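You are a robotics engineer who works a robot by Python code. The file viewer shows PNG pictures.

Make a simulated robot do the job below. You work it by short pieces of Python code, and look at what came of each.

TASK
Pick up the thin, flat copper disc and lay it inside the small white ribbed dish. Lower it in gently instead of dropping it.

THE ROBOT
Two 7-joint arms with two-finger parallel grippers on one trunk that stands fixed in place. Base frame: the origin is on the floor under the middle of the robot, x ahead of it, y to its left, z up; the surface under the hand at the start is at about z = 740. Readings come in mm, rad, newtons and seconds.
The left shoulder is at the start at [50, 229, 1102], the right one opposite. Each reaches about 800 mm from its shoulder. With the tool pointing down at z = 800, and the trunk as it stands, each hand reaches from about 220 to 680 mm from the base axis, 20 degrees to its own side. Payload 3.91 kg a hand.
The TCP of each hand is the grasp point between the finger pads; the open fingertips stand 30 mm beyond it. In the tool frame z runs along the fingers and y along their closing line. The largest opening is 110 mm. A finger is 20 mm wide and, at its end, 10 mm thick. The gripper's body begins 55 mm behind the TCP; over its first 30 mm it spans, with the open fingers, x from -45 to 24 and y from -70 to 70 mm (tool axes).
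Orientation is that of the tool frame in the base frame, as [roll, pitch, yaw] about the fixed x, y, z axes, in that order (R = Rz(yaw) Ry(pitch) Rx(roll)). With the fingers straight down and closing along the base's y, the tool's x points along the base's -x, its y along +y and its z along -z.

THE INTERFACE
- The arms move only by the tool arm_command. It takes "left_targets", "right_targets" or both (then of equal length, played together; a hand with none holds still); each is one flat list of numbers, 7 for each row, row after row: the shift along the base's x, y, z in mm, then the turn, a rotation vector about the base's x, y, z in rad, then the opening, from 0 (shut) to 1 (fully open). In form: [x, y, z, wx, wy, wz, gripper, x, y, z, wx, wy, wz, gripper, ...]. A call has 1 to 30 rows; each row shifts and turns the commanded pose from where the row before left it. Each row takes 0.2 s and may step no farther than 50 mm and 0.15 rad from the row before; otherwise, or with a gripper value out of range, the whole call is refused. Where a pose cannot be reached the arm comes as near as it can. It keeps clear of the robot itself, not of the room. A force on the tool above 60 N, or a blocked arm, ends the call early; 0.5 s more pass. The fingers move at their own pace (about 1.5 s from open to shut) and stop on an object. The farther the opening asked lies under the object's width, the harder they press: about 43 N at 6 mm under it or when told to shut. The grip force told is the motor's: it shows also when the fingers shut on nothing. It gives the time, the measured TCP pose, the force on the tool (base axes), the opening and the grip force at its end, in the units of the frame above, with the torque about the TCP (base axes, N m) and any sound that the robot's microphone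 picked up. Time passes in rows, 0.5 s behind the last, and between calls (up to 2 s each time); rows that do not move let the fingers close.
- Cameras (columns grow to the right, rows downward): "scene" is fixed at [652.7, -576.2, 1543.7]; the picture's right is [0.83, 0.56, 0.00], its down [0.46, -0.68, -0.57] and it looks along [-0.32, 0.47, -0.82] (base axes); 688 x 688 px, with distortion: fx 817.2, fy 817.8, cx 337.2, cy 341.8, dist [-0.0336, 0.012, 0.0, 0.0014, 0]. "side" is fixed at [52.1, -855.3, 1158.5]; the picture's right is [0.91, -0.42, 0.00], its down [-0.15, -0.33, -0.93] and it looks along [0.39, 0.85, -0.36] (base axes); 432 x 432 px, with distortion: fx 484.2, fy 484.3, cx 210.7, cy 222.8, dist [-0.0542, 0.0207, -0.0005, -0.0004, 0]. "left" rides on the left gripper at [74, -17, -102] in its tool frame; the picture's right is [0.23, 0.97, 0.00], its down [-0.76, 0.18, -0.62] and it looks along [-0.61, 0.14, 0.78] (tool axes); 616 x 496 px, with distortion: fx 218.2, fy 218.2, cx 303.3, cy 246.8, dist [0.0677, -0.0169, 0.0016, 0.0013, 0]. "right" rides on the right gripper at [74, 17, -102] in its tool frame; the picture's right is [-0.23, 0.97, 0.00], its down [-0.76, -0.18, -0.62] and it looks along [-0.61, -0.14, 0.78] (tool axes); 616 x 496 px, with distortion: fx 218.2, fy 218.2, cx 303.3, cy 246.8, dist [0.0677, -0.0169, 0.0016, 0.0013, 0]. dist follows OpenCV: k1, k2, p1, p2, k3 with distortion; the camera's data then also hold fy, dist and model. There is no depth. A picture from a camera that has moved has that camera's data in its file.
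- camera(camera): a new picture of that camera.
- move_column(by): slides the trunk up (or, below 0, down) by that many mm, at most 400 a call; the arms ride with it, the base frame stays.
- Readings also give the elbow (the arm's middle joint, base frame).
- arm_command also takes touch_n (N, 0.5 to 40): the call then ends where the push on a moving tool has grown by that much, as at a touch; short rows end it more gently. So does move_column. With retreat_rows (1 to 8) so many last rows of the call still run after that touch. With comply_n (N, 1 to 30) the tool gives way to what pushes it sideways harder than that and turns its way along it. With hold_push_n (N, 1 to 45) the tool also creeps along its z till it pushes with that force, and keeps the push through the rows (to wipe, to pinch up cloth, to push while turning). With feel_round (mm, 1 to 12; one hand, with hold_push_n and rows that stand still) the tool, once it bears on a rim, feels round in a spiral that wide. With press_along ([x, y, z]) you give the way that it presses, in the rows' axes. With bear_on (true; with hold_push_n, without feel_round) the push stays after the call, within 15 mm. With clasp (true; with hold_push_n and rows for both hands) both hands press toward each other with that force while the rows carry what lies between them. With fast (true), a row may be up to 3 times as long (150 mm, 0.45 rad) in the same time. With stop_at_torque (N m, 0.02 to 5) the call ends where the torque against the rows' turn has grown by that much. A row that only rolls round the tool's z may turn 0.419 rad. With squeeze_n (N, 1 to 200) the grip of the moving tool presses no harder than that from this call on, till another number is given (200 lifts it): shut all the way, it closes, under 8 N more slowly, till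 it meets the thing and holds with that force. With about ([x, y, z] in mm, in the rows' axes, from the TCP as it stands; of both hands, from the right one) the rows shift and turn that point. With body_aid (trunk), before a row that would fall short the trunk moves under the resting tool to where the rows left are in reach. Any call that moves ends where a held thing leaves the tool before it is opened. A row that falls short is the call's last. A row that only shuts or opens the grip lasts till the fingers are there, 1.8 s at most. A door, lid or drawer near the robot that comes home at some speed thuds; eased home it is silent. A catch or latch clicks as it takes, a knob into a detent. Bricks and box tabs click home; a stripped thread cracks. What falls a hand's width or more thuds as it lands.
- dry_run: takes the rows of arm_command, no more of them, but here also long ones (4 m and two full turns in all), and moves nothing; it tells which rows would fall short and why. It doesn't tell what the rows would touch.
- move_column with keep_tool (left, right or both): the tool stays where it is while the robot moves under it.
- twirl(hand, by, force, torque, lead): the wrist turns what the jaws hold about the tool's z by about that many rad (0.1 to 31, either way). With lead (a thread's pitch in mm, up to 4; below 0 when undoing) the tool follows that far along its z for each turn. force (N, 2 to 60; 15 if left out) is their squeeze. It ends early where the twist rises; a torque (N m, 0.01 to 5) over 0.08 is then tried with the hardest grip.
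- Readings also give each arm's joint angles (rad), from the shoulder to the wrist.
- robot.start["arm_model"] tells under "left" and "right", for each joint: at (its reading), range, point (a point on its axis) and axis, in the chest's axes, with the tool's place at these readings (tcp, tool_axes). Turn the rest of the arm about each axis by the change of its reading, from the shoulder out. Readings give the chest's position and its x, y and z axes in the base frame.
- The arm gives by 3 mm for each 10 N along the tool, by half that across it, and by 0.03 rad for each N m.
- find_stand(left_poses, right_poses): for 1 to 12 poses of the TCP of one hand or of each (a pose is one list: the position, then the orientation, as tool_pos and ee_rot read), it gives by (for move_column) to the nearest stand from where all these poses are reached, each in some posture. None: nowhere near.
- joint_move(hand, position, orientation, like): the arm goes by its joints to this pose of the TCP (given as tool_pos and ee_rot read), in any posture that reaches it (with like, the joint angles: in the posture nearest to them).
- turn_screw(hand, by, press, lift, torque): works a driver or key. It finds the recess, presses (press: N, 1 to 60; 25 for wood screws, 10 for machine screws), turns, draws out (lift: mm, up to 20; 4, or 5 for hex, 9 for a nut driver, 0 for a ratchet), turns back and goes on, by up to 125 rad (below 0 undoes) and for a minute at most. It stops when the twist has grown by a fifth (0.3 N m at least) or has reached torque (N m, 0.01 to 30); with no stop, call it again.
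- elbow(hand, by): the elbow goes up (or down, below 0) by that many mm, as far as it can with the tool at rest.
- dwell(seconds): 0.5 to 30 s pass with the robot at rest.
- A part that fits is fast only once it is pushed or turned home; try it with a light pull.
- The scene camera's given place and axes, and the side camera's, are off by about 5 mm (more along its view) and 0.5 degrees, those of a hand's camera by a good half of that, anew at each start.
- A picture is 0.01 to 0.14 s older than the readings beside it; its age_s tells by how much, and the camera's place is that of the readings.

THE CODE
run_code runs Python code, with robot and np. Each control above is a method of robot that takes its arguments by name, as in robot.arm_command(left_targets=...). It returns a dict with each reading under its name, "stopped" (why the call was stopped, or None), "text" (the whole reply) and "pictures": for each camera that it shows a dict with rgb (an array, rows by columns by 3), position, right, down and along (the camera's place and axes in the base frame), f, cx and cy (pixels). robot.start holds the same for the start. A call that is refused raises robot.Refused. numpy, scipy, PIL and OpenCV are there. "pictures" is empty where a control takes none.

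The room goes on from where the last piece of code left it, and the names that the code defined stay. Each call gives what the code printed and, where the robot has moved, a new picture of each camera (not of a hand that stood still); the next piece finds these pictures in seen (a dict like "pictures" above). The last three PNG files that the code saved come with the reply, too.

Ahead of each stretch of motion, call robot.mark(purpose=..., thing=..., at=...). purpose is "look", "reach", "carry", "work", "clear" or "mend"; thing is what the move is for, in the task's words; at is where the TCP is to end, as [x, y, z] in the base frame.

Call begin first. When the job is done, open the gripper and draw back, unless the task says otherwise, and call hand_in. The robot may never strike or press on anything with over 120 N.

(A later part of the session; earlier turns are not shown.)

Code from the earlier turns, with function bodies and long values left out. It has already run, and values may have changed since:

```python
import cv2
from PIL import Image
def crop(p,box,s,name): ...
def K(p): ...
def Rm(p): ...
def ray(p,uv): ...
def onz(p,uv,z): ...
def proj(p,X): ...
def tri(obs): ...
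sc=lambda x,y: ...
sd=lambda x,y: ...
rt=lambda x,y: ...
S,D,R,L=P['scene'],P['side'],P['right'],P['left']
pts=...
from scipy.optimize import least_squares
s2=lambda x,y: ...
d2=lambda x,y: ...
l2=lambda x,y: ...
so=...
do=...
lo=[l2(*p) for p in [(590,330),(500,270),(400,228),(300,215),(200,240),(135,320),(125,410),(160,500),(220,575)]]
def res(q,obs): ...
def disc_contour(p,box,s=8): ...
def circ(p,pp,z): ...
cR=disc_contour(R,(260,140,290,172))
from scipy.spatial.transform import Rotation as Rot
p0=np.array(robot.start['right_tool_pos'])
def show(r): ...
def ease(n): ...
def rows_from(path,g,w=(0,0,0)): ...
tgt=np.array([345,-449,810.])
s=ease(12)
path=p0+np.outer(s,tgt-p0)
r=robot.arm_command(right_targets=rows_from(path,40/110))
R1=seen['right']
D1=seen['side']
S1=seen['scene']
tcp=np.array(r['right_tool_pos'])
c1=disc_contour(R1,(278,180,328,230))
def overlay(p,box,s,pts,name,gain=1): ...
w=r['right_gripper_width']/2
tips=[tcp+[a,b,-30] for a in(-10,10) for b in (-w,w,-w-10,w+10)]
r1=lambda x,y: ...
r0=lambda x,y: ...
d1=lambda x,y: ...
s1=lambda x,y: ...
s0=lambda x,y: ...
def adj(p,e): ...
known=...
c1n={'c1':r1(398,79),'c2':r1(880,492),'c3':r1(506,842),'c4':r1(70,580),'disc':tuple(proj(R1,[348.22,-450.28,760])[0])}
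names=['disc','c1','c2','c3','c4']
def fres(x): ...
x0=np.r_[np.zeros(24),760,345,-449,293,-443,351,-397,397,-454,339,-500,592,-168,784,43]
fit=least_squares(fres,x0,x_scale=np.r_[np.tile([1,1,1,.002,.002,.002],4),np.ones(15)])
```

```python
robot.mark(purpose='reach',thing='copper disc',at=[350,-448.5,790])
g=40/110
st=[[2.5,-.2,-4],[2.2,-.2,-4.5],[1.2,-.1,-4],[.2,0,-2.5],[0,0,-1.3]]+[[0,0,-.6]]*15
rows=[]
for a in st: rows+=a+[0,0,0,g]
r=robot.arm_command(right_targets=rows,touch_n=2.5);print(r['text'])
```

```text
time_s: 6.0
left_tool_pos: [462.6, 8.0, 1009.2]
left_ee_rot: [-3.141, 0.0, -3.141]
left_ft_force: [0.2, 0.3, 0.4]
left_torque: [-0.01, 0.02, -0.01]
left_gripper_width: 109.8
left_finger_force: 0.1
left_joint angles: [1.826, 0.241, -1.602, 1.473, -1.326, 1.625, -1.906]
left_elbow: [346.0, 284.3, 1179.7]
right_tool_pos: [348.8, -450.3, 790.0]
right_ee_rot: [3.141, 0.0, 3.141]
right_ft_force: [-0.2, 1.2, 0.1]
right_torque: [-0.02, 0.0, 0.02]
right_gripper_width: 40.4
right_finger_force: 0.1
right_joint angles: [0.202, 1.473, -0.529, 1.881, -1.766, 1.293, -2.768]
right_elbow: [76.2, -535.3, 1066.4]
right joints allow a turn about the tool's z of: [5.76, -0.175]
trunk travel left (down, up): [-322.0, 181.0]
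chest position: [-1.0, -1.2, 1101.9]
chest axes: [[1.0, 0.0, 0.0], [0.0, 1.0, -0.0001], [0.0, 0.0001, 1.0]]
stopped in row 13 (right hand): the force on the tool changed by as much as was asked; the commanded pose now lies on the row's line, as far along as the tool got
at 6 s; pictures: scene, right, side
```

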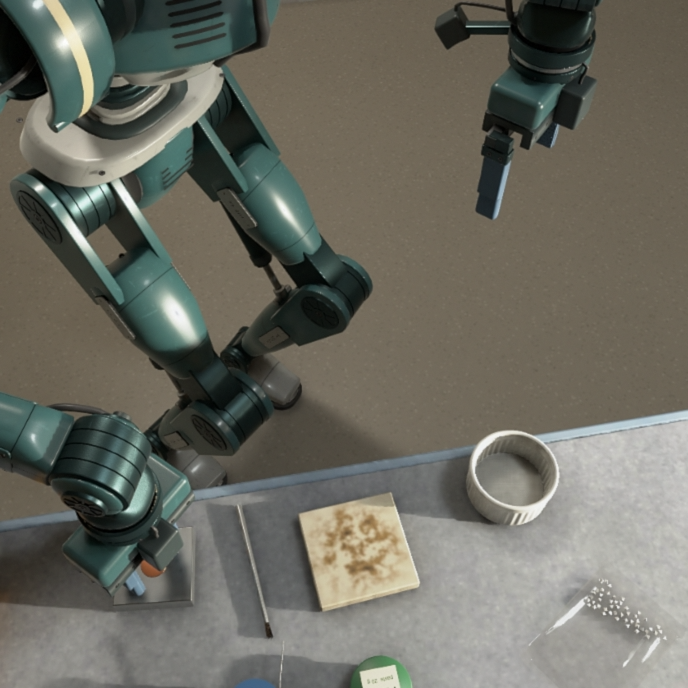

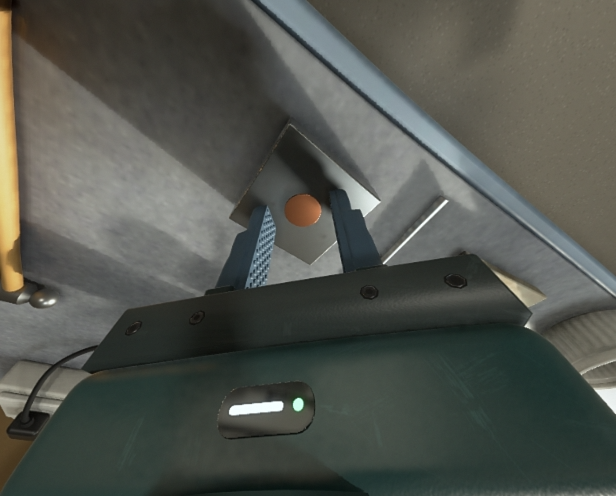

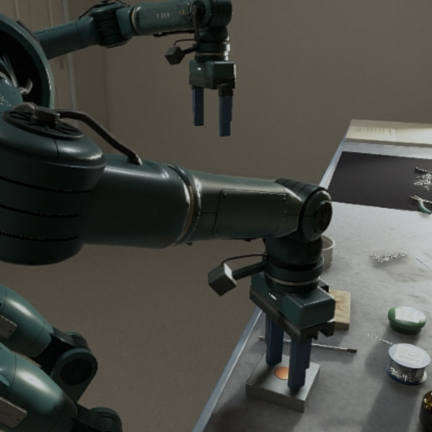

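```python
R2=seen['right'];D2=seen['side'];S2=seen['scene']
tcp2=np.array(r['right_tool_pos'])
Er,Es,Ed=fit.x[:6],fit.x[6:12],fit.x[12:18]
c2=disc_contour(R2,(278,185,328,235))
for z in (759,760,761,762): print(z,circ(adj(R2,Er),c2,z),circ(adj(R1,Er),c1,z))
tips=[tcp2+[a,b,-30] for a in(-10,10) for b in (-w,w,-w-10,w+10)]+[tcp2+[0,0,-30]]
overlay(adj(R2,Er),(225,115,390,270),6,tips,'a.png',1.5)
overlay(adj(D2,Ed),(235,325,335,420),9,tips,'b.png',1.5)
overlay(adj(S2,Es),(95,510,210,620),8,tips,'c.png',1.3)
```

```text
759 (array([ 350.9 , -449.46,   12.38]), np.float64(0.13)) (array([ 352.28, -448.65,   12.5 ]), np.float64(0.11))
760 (array([ 350.35, -449.33,   12.29]), np.float64(0.13)) (array([ 351.76, -448.53,   12.42]), np.float64(0.11))
761 (array([ 349.79, -449.2 ,   12.19]), np.float64(0.12)) (array([ 351.24, -448.4 ,   12.33]), np.float64(0.1))
762 (array([ 349.24, -449.07,   12.1 ]), np.float64(0.12)) (array([ 350.72, -448.27,   12.25]), np.float64(0.1))
at 6 s; pictures: a.png, b.png, c.png
```

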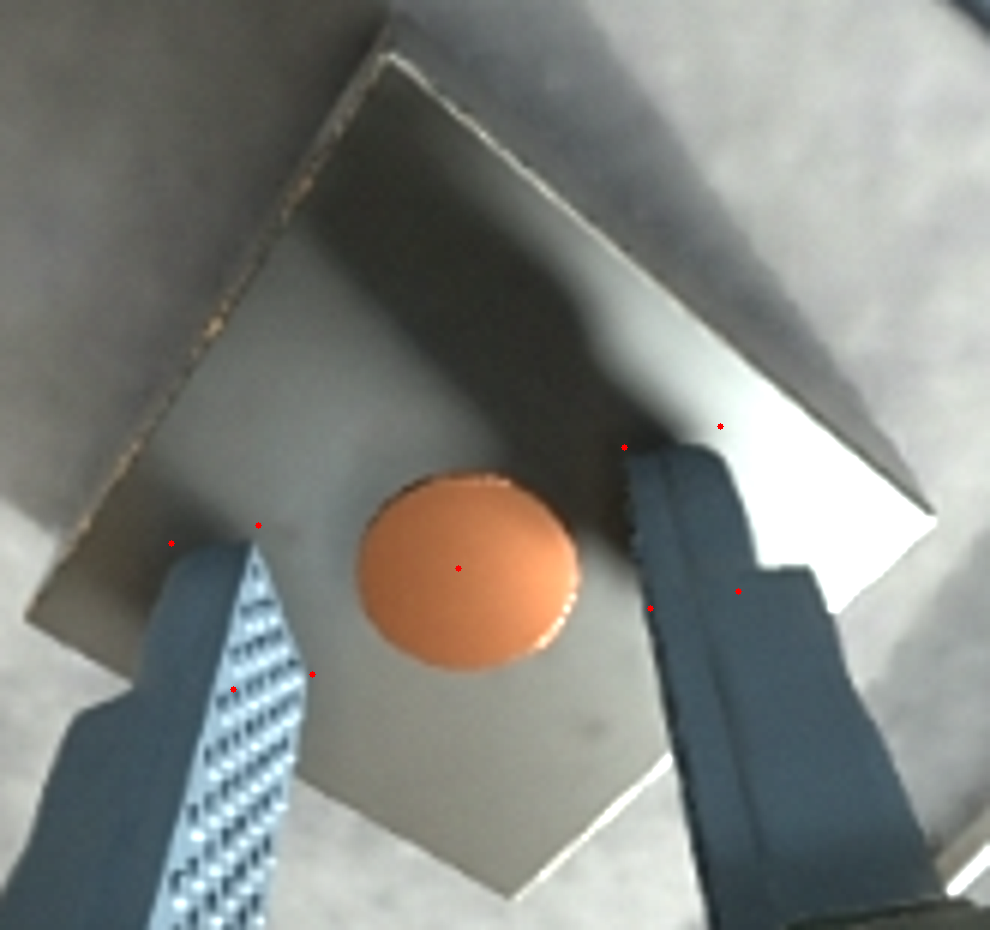

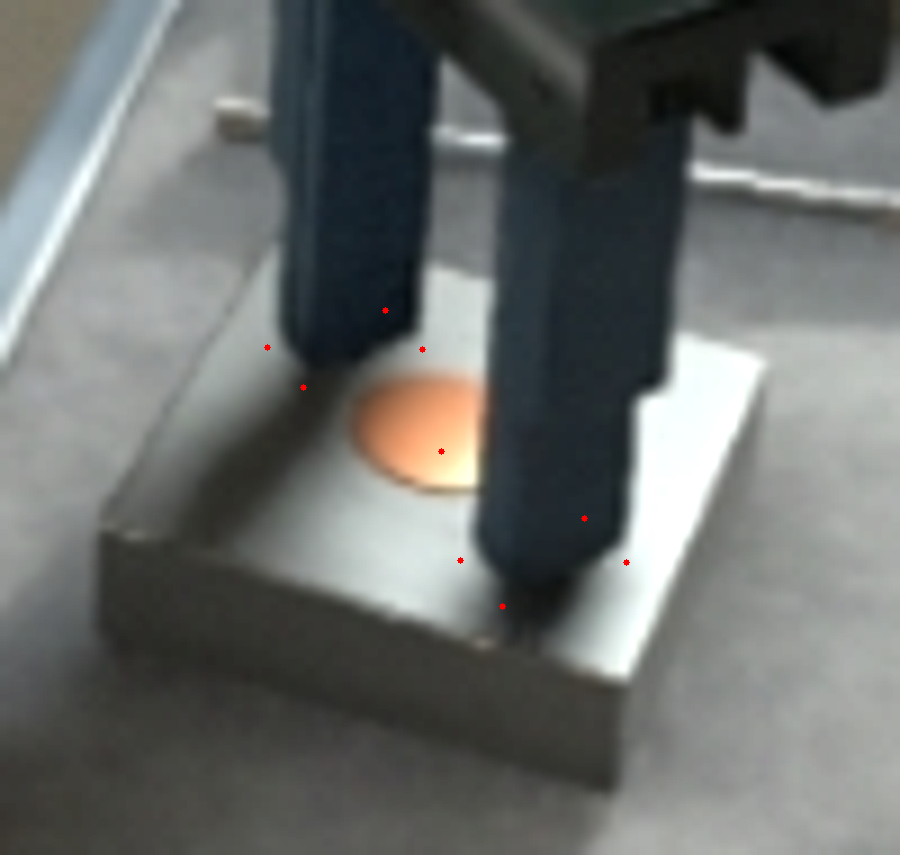

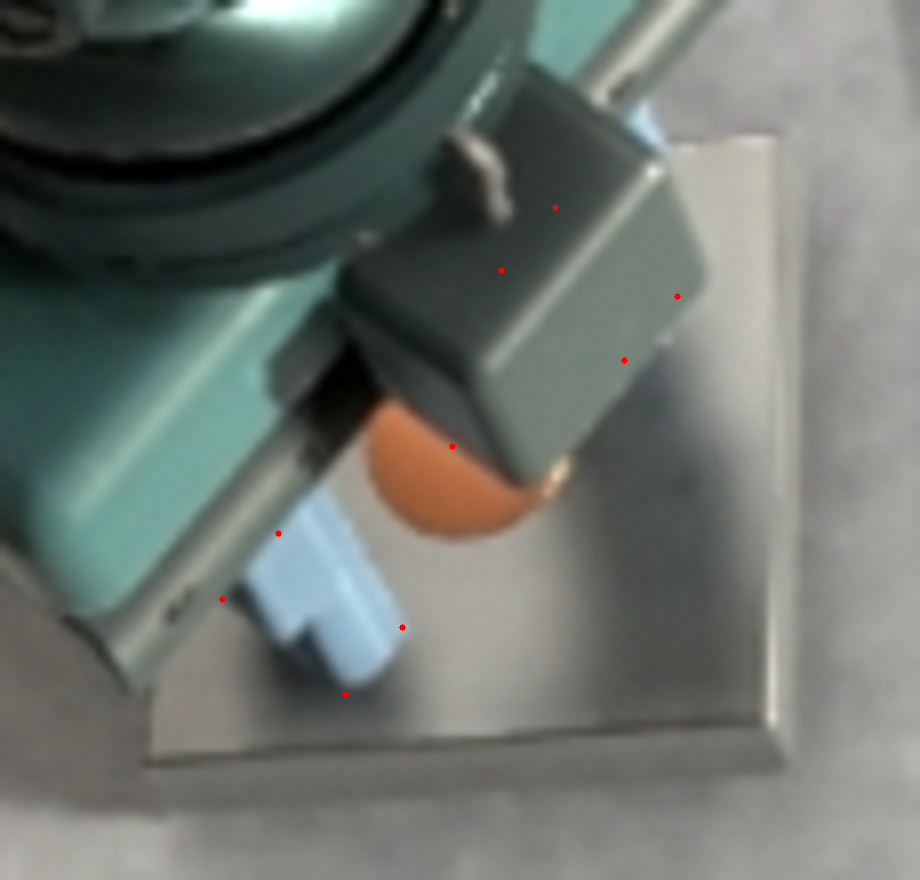

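```python
robot.mark(purpose='reach',thing='copper disc',at=[349,-450,789.5])
r=robot.arm_command(right_targets=[0,0,0,0,0,0,g]*3,hold_push_n=2.5);show(r);print(r['text'].splitlines()[-2:])
if r['right_ft_force'][2]>1.5:
    r=robot.arm_command(right_targets=[0,0,0,0,0,0,0]*3,squeeze_n=14);show(r);print(r['text'].splitlines()[-2:])
```

```text
time_s 6.8
stopped None
right_tool_pos [348.7, -450.4, 790.0]
right_ee_rot [3.141, 0.0, 3.141]
right_ft_force [-0.9, 0.4, 3.9]
right_torque [0.05, 0.05, 0.05]
right_gripper_width 40.4
right_finger_force 0.0
chest position [-1.3, -1.0, 1102.1]
['chest position: [-1.3, -1.0, 1102.1]', 'chest axes: [[1.0, 0.0, 0.0003], [0.0, 1.0, -0.0004], [-0.0003, 0.0004, 1.0]]']
time_s 8.8
stopped None
right_tool_pos [348.6, -449.9, 790.0]
right_ee_rot [3.141, 0.0, 3.141]
right_ft_force [-1.4, -0.6, 4.0]
right_torque [-0.02, 0.06, -0.03]
right_gripper_width 24.1
right_finger_force 12.1
chest position [-1.3, -1.0, 1102.0]
['chest position: [-1.3, -1.0, 1102.0]', 'chest axes: [[1.0, 0.0, 0.0003], [0.0, 1.0, -0.0003], [-0.0003, 0.0003, 1.0]]']
at 9 s; pictures: scene, right, side
```

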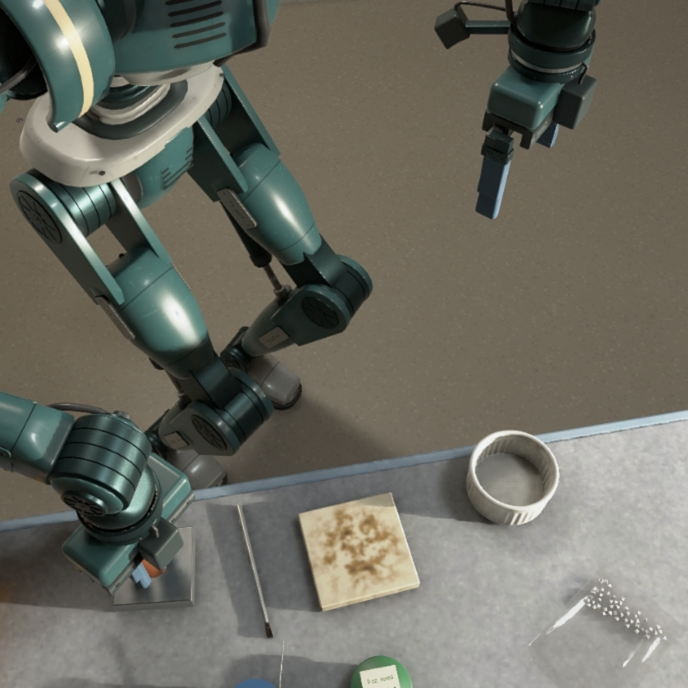

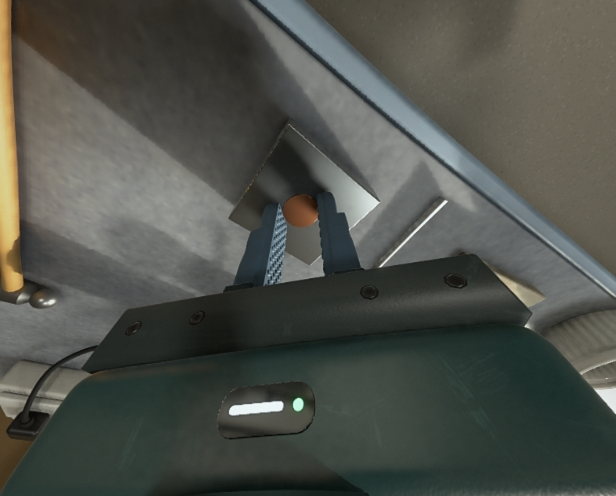

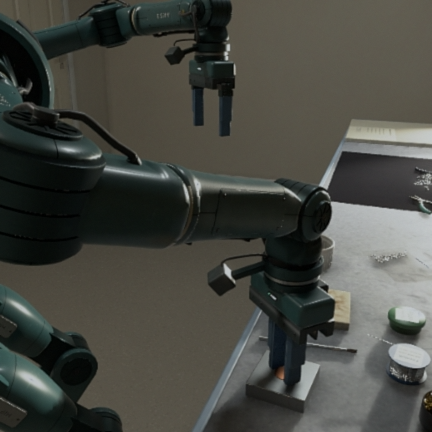

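```python
robot.mark(purpose='carry',thing='copper disc',at=[593,-169,776])
path=np.outer(ease(5),[0,0,30])
r=robot.arm_command(right_targets=rows_from(path,0));show(r);print(r['text'].splitlines()[-2:])
R3=robot.camera(camera='right')['pictures']['right'];D3=robot.camera(camera='side')['pictures']['side']
overlay(adj(R3,Er),(225,115,390,270),6,[np.array(r['right_tool_pos'])+[0,0,-30]],'a.png',1.5)
overlay(adj(D3,Ed),(235,325,335,420),9,[np.array(r['right_tool_pos'])+[0,0,-30]],'b.png',1.5)
```

```text
time_s 10.3
stopped None
right_tool_pos [350.6, -450.9, 818.5]
right_ee_rot [3.141, 0.0, 3.141]
right_ft_force [0.6, -0.4, 0.2]
right_torque [-0.01, 0.03, 0.02]
right_gripper_width 24.1
right_finger_force 12.2
chest position [-1.0, -1.3, 1102.0]
['chest position: [-1.0, -1.3, 1102.0]', 'chest axes: [[1.0, 0.0, 0.0], [0.0, 1.0, 0.0], [0.0, 0.0, 1.0]]']
at 10 s; pictures: scene, right, side, a.png, b.png
```

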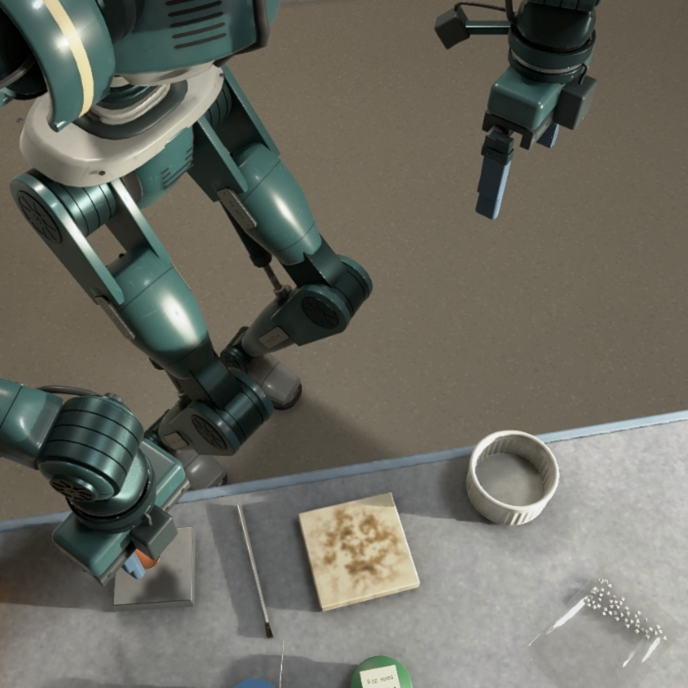

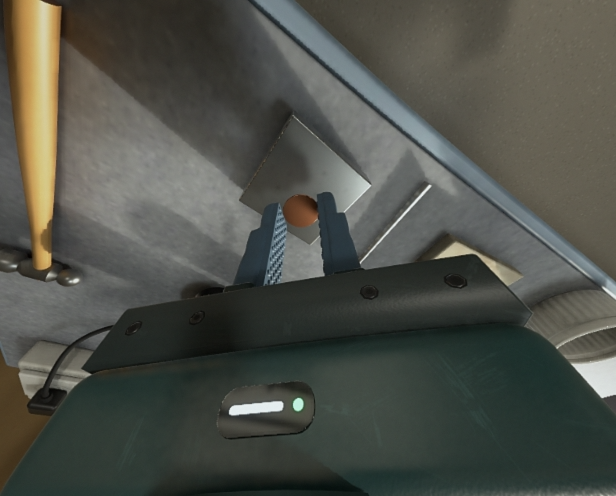

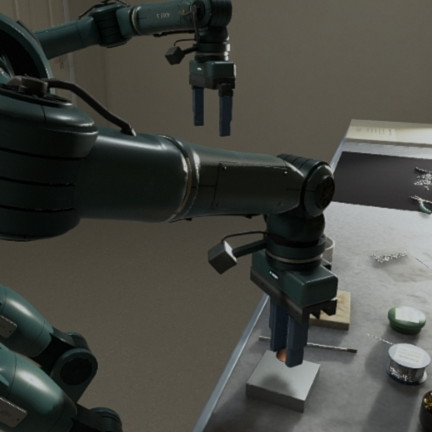

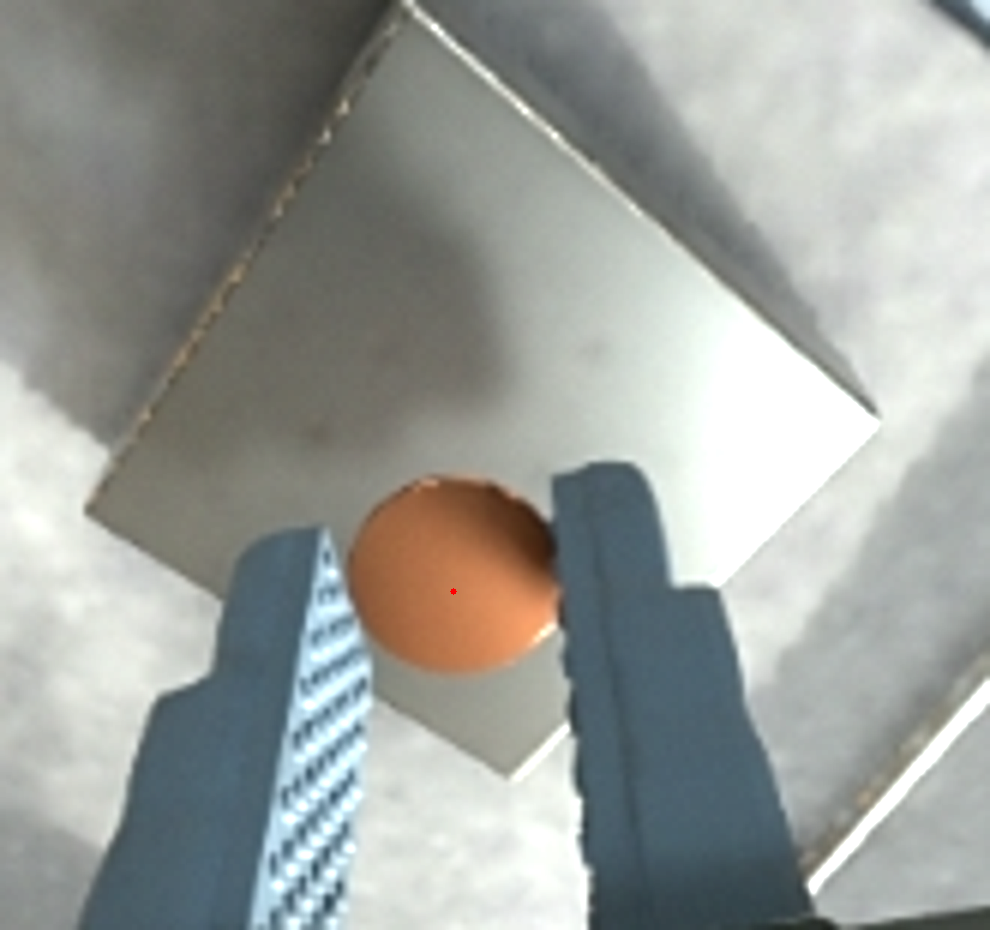

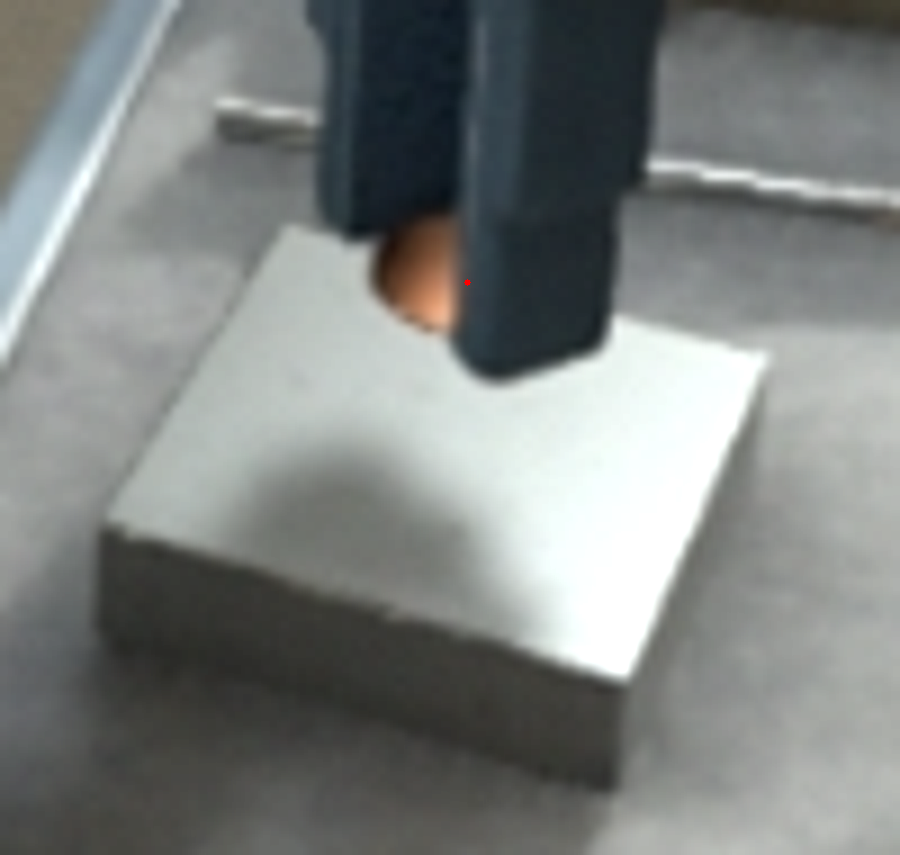

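```python
a=np.array(r['right_tool_pos']);b=np.array([594,-168.5,832.])
s=ease(18)[:,None]
c1_=a+(b-a)*[.15,.15,0]+[0,0,35];c2_=b-(b-a)*[.12,.12,0]+[0,0,32]
path=(1-s)**3*a+3*(1-s)**2*s*c1_+3*(1-s)*s**2*c2_+s**3*b
rows=rows_from(path,0)
print(np.linalg.norm(np.diff(path,axis=0),axis=1).max(),path[-7:])
t=robot.dry_run(right_targets=rows)['text'];print(t)
if 'every row is in reach' in t:
    robot.mark(purpose='carry',thing='copper disc',at=[594,-168.5,776])
    r=robot.arm_command(right_targets=rows);print(r['text'])
```

```text
40.06614558628995 [[ 546.391 -223.738  848.633]
 [ 563.57  -203.805  845.692]
 [ 576.43  -188.885  842.121]
 [ 585.183 -178.73   838.419]
 [ 590.483 -172.581  835.143]
 [ 593.184 -169.447  832.846]
 [ 594.    -168.5    832.   ]]
every row is in reach
time_s: 14.2
left_tool_pos: [462.6, 7.9, 1009.3]
left_ee_rot: [-3.141, 0.0, -3.141]
left_ft_force: [-0.3, 0.5, -0.6]
left_torque: [-0.01, -0.03, 0.01]
left_gripper_width: 109.8
left_finger_force: 0.0
left_joint angles: [1.827, 0.239, -1.6, 1.471, -1.326, 1.627, -1.906]
left_elbow: [346.0, 284.3, 1179.7]
right_tool_pos: [592.5, -168.2, 832.0]
right_ee_rot: [3.141, 0.0, 3.141]
right_ft_force: [-0.1, 0.4, 0.3]
right_torque: [0.0, -0.02, -0.03]
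right_gripper_width: 24.1
right_finger_force: 11.8
right_joint angles: [1.192, 0.335, -1.072, 1.023, -2.066, 1.677, -2.573]
right_elbow: [329.7, -313.8, 1001.2]
right joints allow a turn about the tool's z of: [5.76, -0.349]
trunk travel left (down, up): [-322.0, 181.0]
chest position: [-0.4, -0.4, 1101.3]
chest axes: [[1.0, 0.0, 0.0], [0.0, 1.0, 0.0], [0.0, 0.0, 1.0]]
at 14 s; pictures: scene, right, side
```

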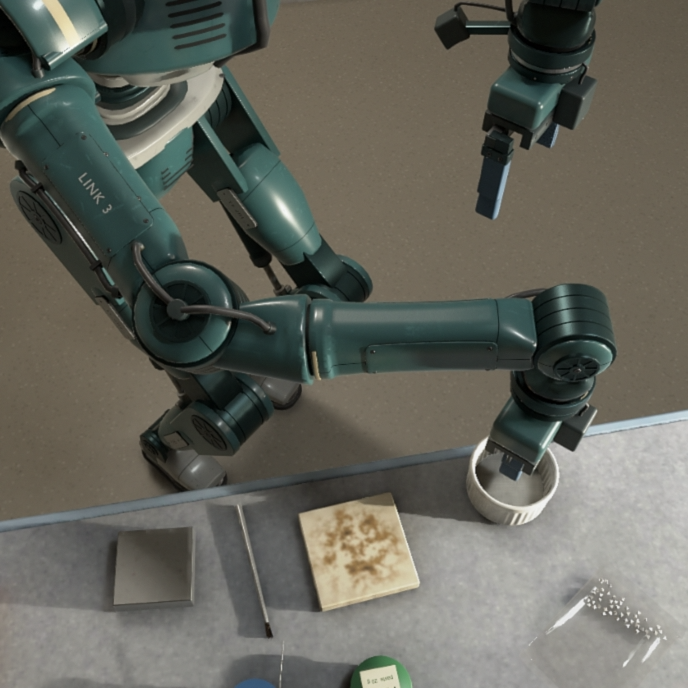

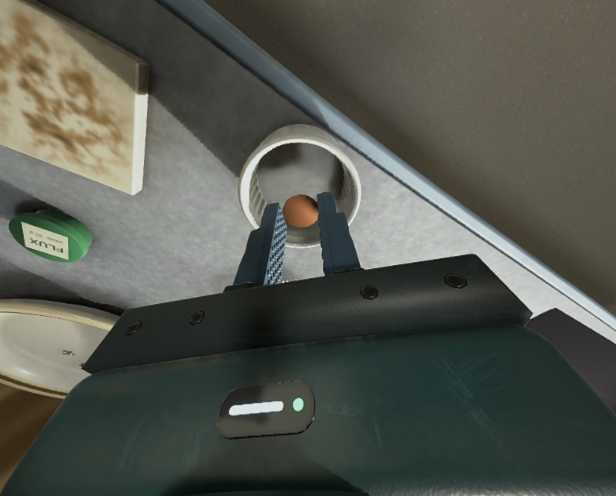

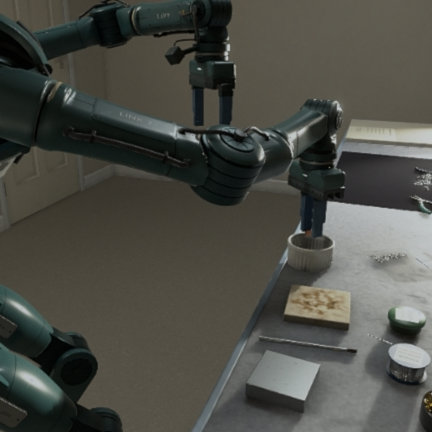

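```python
R4=seen['right'];tcp4=np.array(r['right_tool_pos'])
th=np.linspace(0,2*np.pi,24,endpoint=False)
cx,cy,cz,rr=fit.x[35:39]
ring=lambda rr,z:[[cx+rr*np.cos(t),cy+rr*np.sin(t),z] for t in th]
overlay(adj(R4,Er),(225,110,380,265),6,ring(rr,cz)+ring(37.5,748),'a.png',1.2)
overlay(adj(seen['side'],Ed),(270,190,355,285),10,ring(rr,cz)+[tcp4+[0,0,-30]],'b.png',1.4)
```

```text
at 14 s; pictures: a.png, b.png
```

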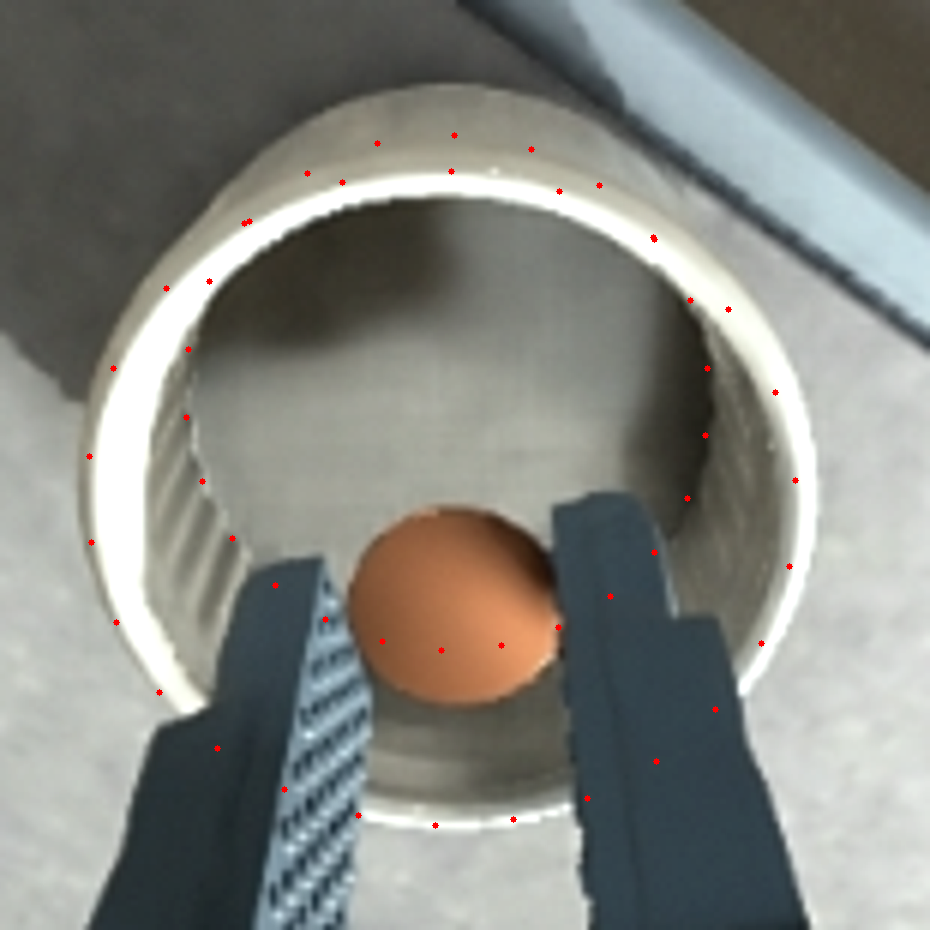

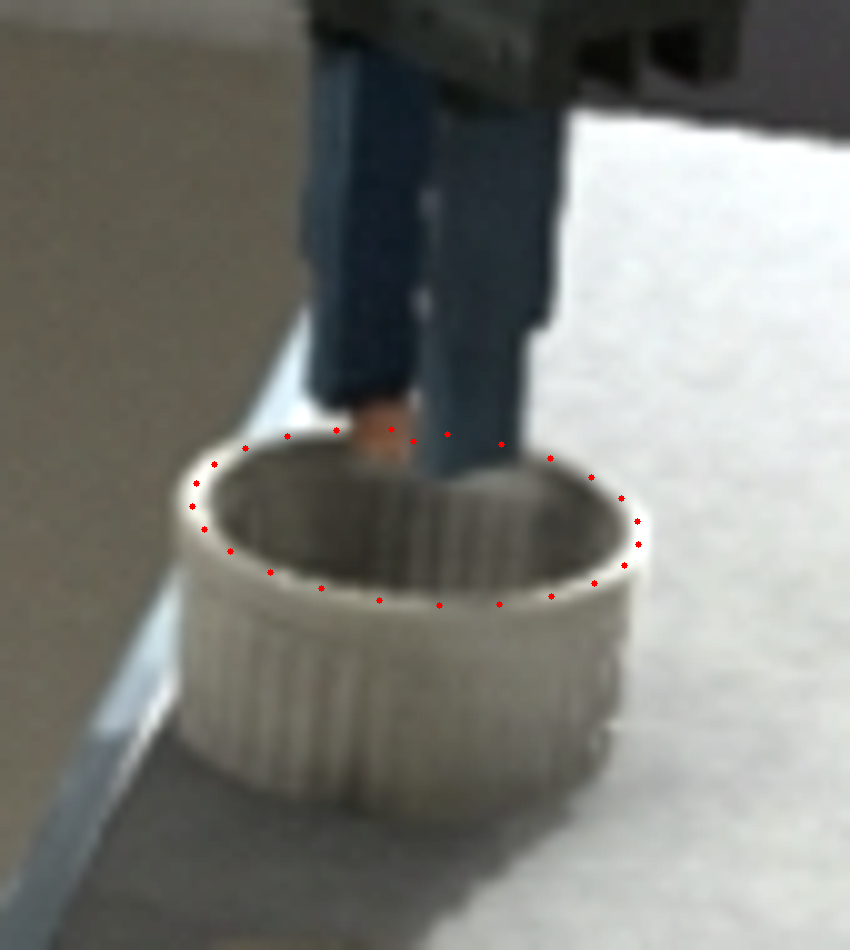

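```python
robot.mark(purpose='carry',thing='copper disc',at=[593,-168.3,777])
dz=[3]+[5]*8+[4,2.5,1.5]+[.7]*17
rows=[]
for i,d in enumerate(dz): rows+=[.25 if i<3 else 0,0,-d,0,0,0,0]
print(832-sum(dz[:12]),832-sum(dz))
r=robot.arm_command(right_targets=rows,touch_n=2.5);show(r);print(r['text'].splitlines()[-2:])
R5=robot.camera(camera='right')['pictures']['right']
crop(R5,(210,110,395,290),5,'a.png')
```

```text
781.0 769.1
time_s 18.6
stopped stopped in row 19 (right hand): the force on the tool changed by as much as was asked; the commanded pose now lies on the row's line, as far along as the tool got
right_tool_pos [592.5, -168.0, 776.8]
right_ee_rot [3.141, 0.0, 3.141]
right_ft_force [-0.9, 0.3, -0.4]
right_torque [-0.02, 0.01, 0.0]
right_gripper_width 24.1
right_finger_force 11.7
chest position [-0.4, -0.4, 1101.3]
['chest axes: [[1.0, 0.0, 0.0], [0.0, 1.0, 0.0], [0.0, 0.0, 1.0]]', "stopped in row 19 (right hand): the force on the tool changed by as much as was asked; the commanded pose now lies on the row's line, as far along as the tool got"]
at 19 s; pictures: scene, right, side, a.png
```

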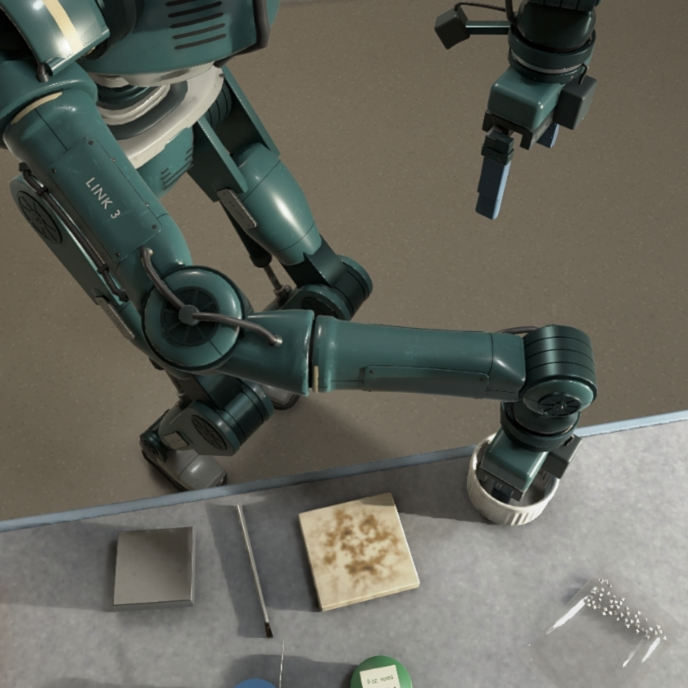

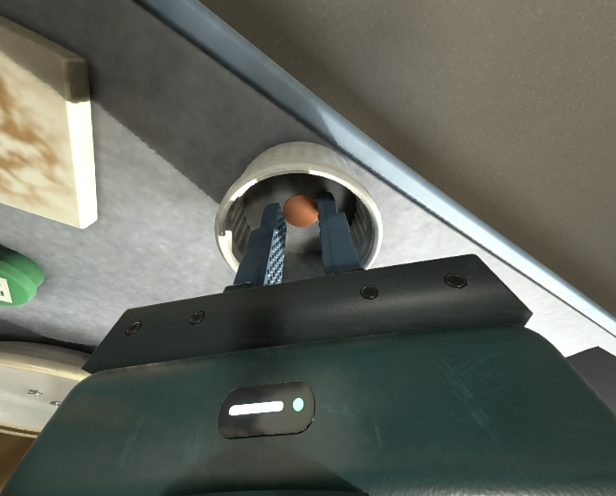

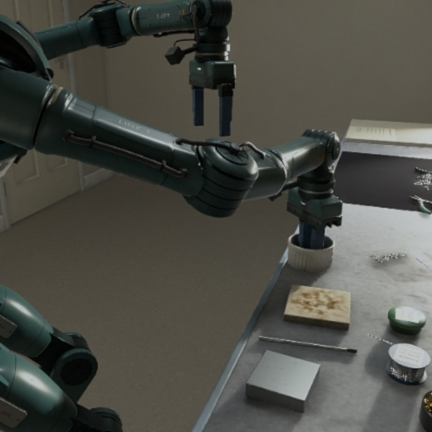

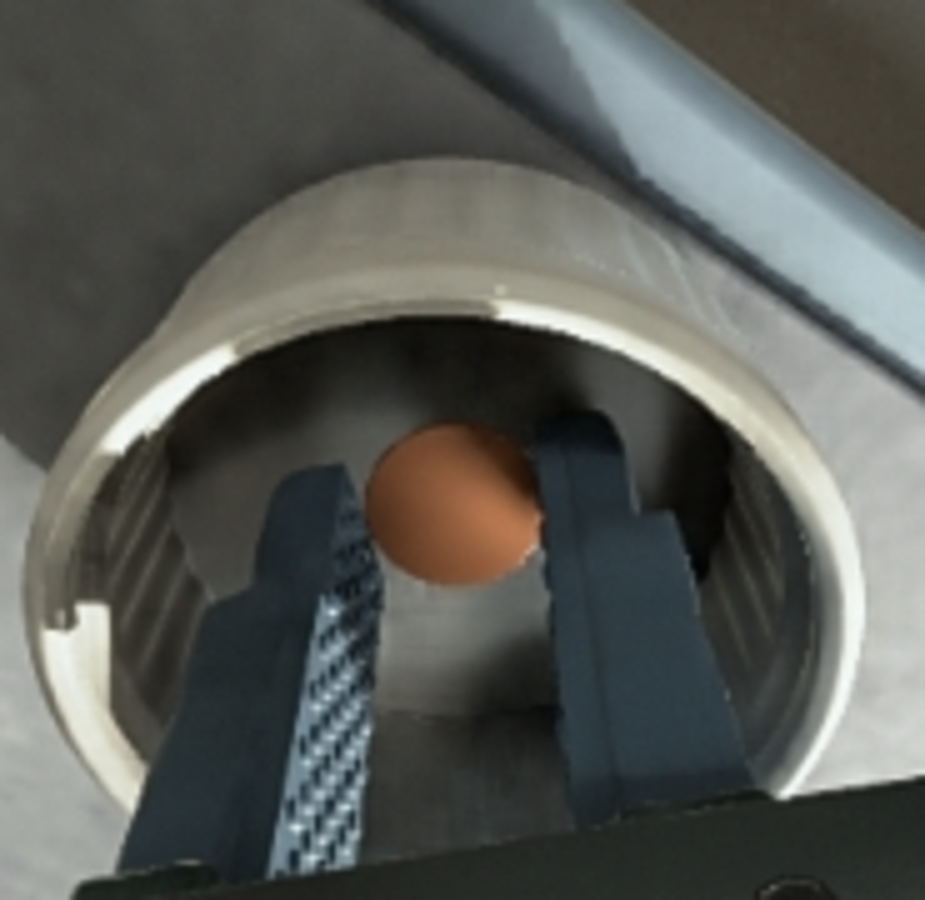

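```python
robot.mark(purpose='clear',thing='copper disc',at=[592.5,-168,897])
g2=32/110
r=robot.arm_command(right_targets=[0,0,0,0,0,0,g2]*2);show(r)
if 29<r['right_gripper_width']<36 and not r['stopped']:
    z=ease(10)*120;rows=[]
    for i in range(10): rows+=[0,0,float(z[i+1]-z[i]),0,0,0,g2 if z[i]<85 else 1.0]
    r=robot.arm_command(right_targets=rows);print(r['text'])
```

```text
time_s 19.4
stopped None
right_tool_pos [592.5, -168.1, 776.8]
right_ee_rot [3.141, 0.0, 3.141]
right_ft_force [0.4, -0.3, 0.1]
right_torque [0.01, -0.04, 0.01]
right_gripper_width 32.1
right_finger_force 0.0
chest position [-0.4, -0.4, 1101.3]
time_s: 21.8
left_tool_pos: [462.6, 7.9, 1009.3]
left_ee_rot: [-3.141, 0.0, -3.141]
left_ft_force: [-0.1, -0.4, 0.0]
left_torque: [-0.01, -0.02, -0.01]
left_gripper_width: 109.8
left_finger_force: 0.1
left_joint angles: [1.827, 0.241, -1.6, 1.471, -1.326, 1.627, -1.906]
left_elbow: [346.0, 284.3, 1179.7]
right_tool_pos: [592.8, -168.5, 898.0]
right_ee_rot: [3.141, 0.001, 3.141]
right_ft_force: [0.6, 0.8, -1.3]
right_torque: [-0.01, 0.03, 0.0]
right_gripper_width: 109.4
right_finger_force: 0.1
right_joint angles: [1.302, 0.358, -1.073, 1.073, -1.993, 1.782, -2.536]
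right_elbow: [338.6, -323.4, 1031.6]
right joints allow a turn about the tool's z of: [5.76, -0.349]
trunk travel left (down, up): [-321.0, 182.0]
chest position: [-0.4, -0.4, 1101.3]
chest axes: [[1.0, 0.0, 0.0], [0.0, 1.0, 0.0], [0.0, 0.0, 1.0]]
at 22 s; pictures: scene, right, side
```

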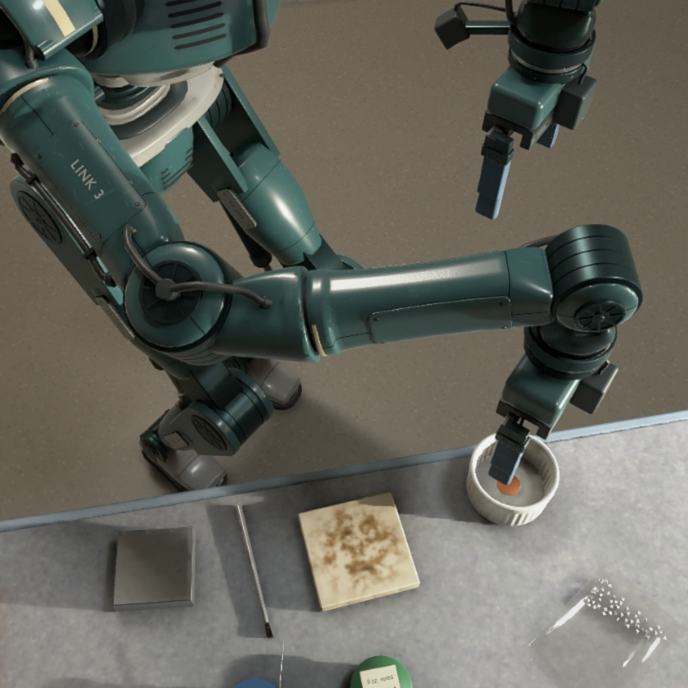

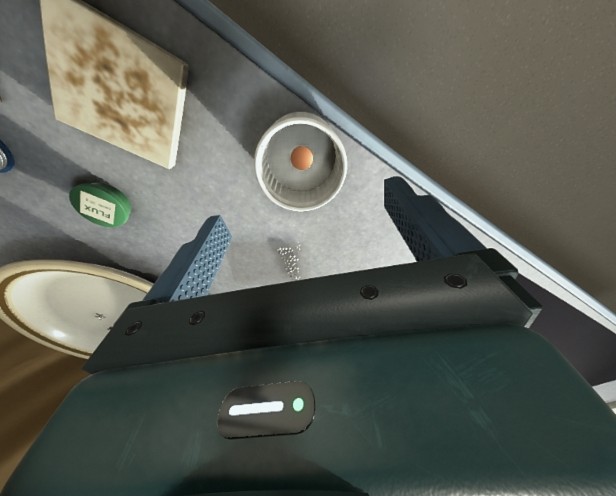

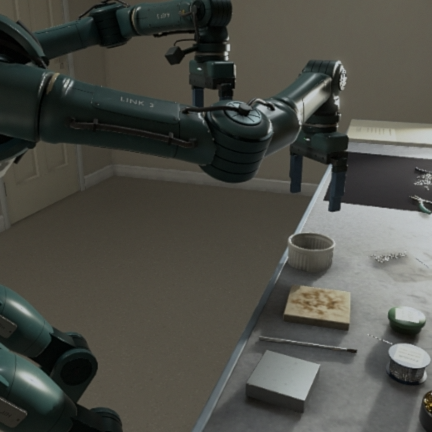

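Request:
hand_in()

```text
Handed in.
```

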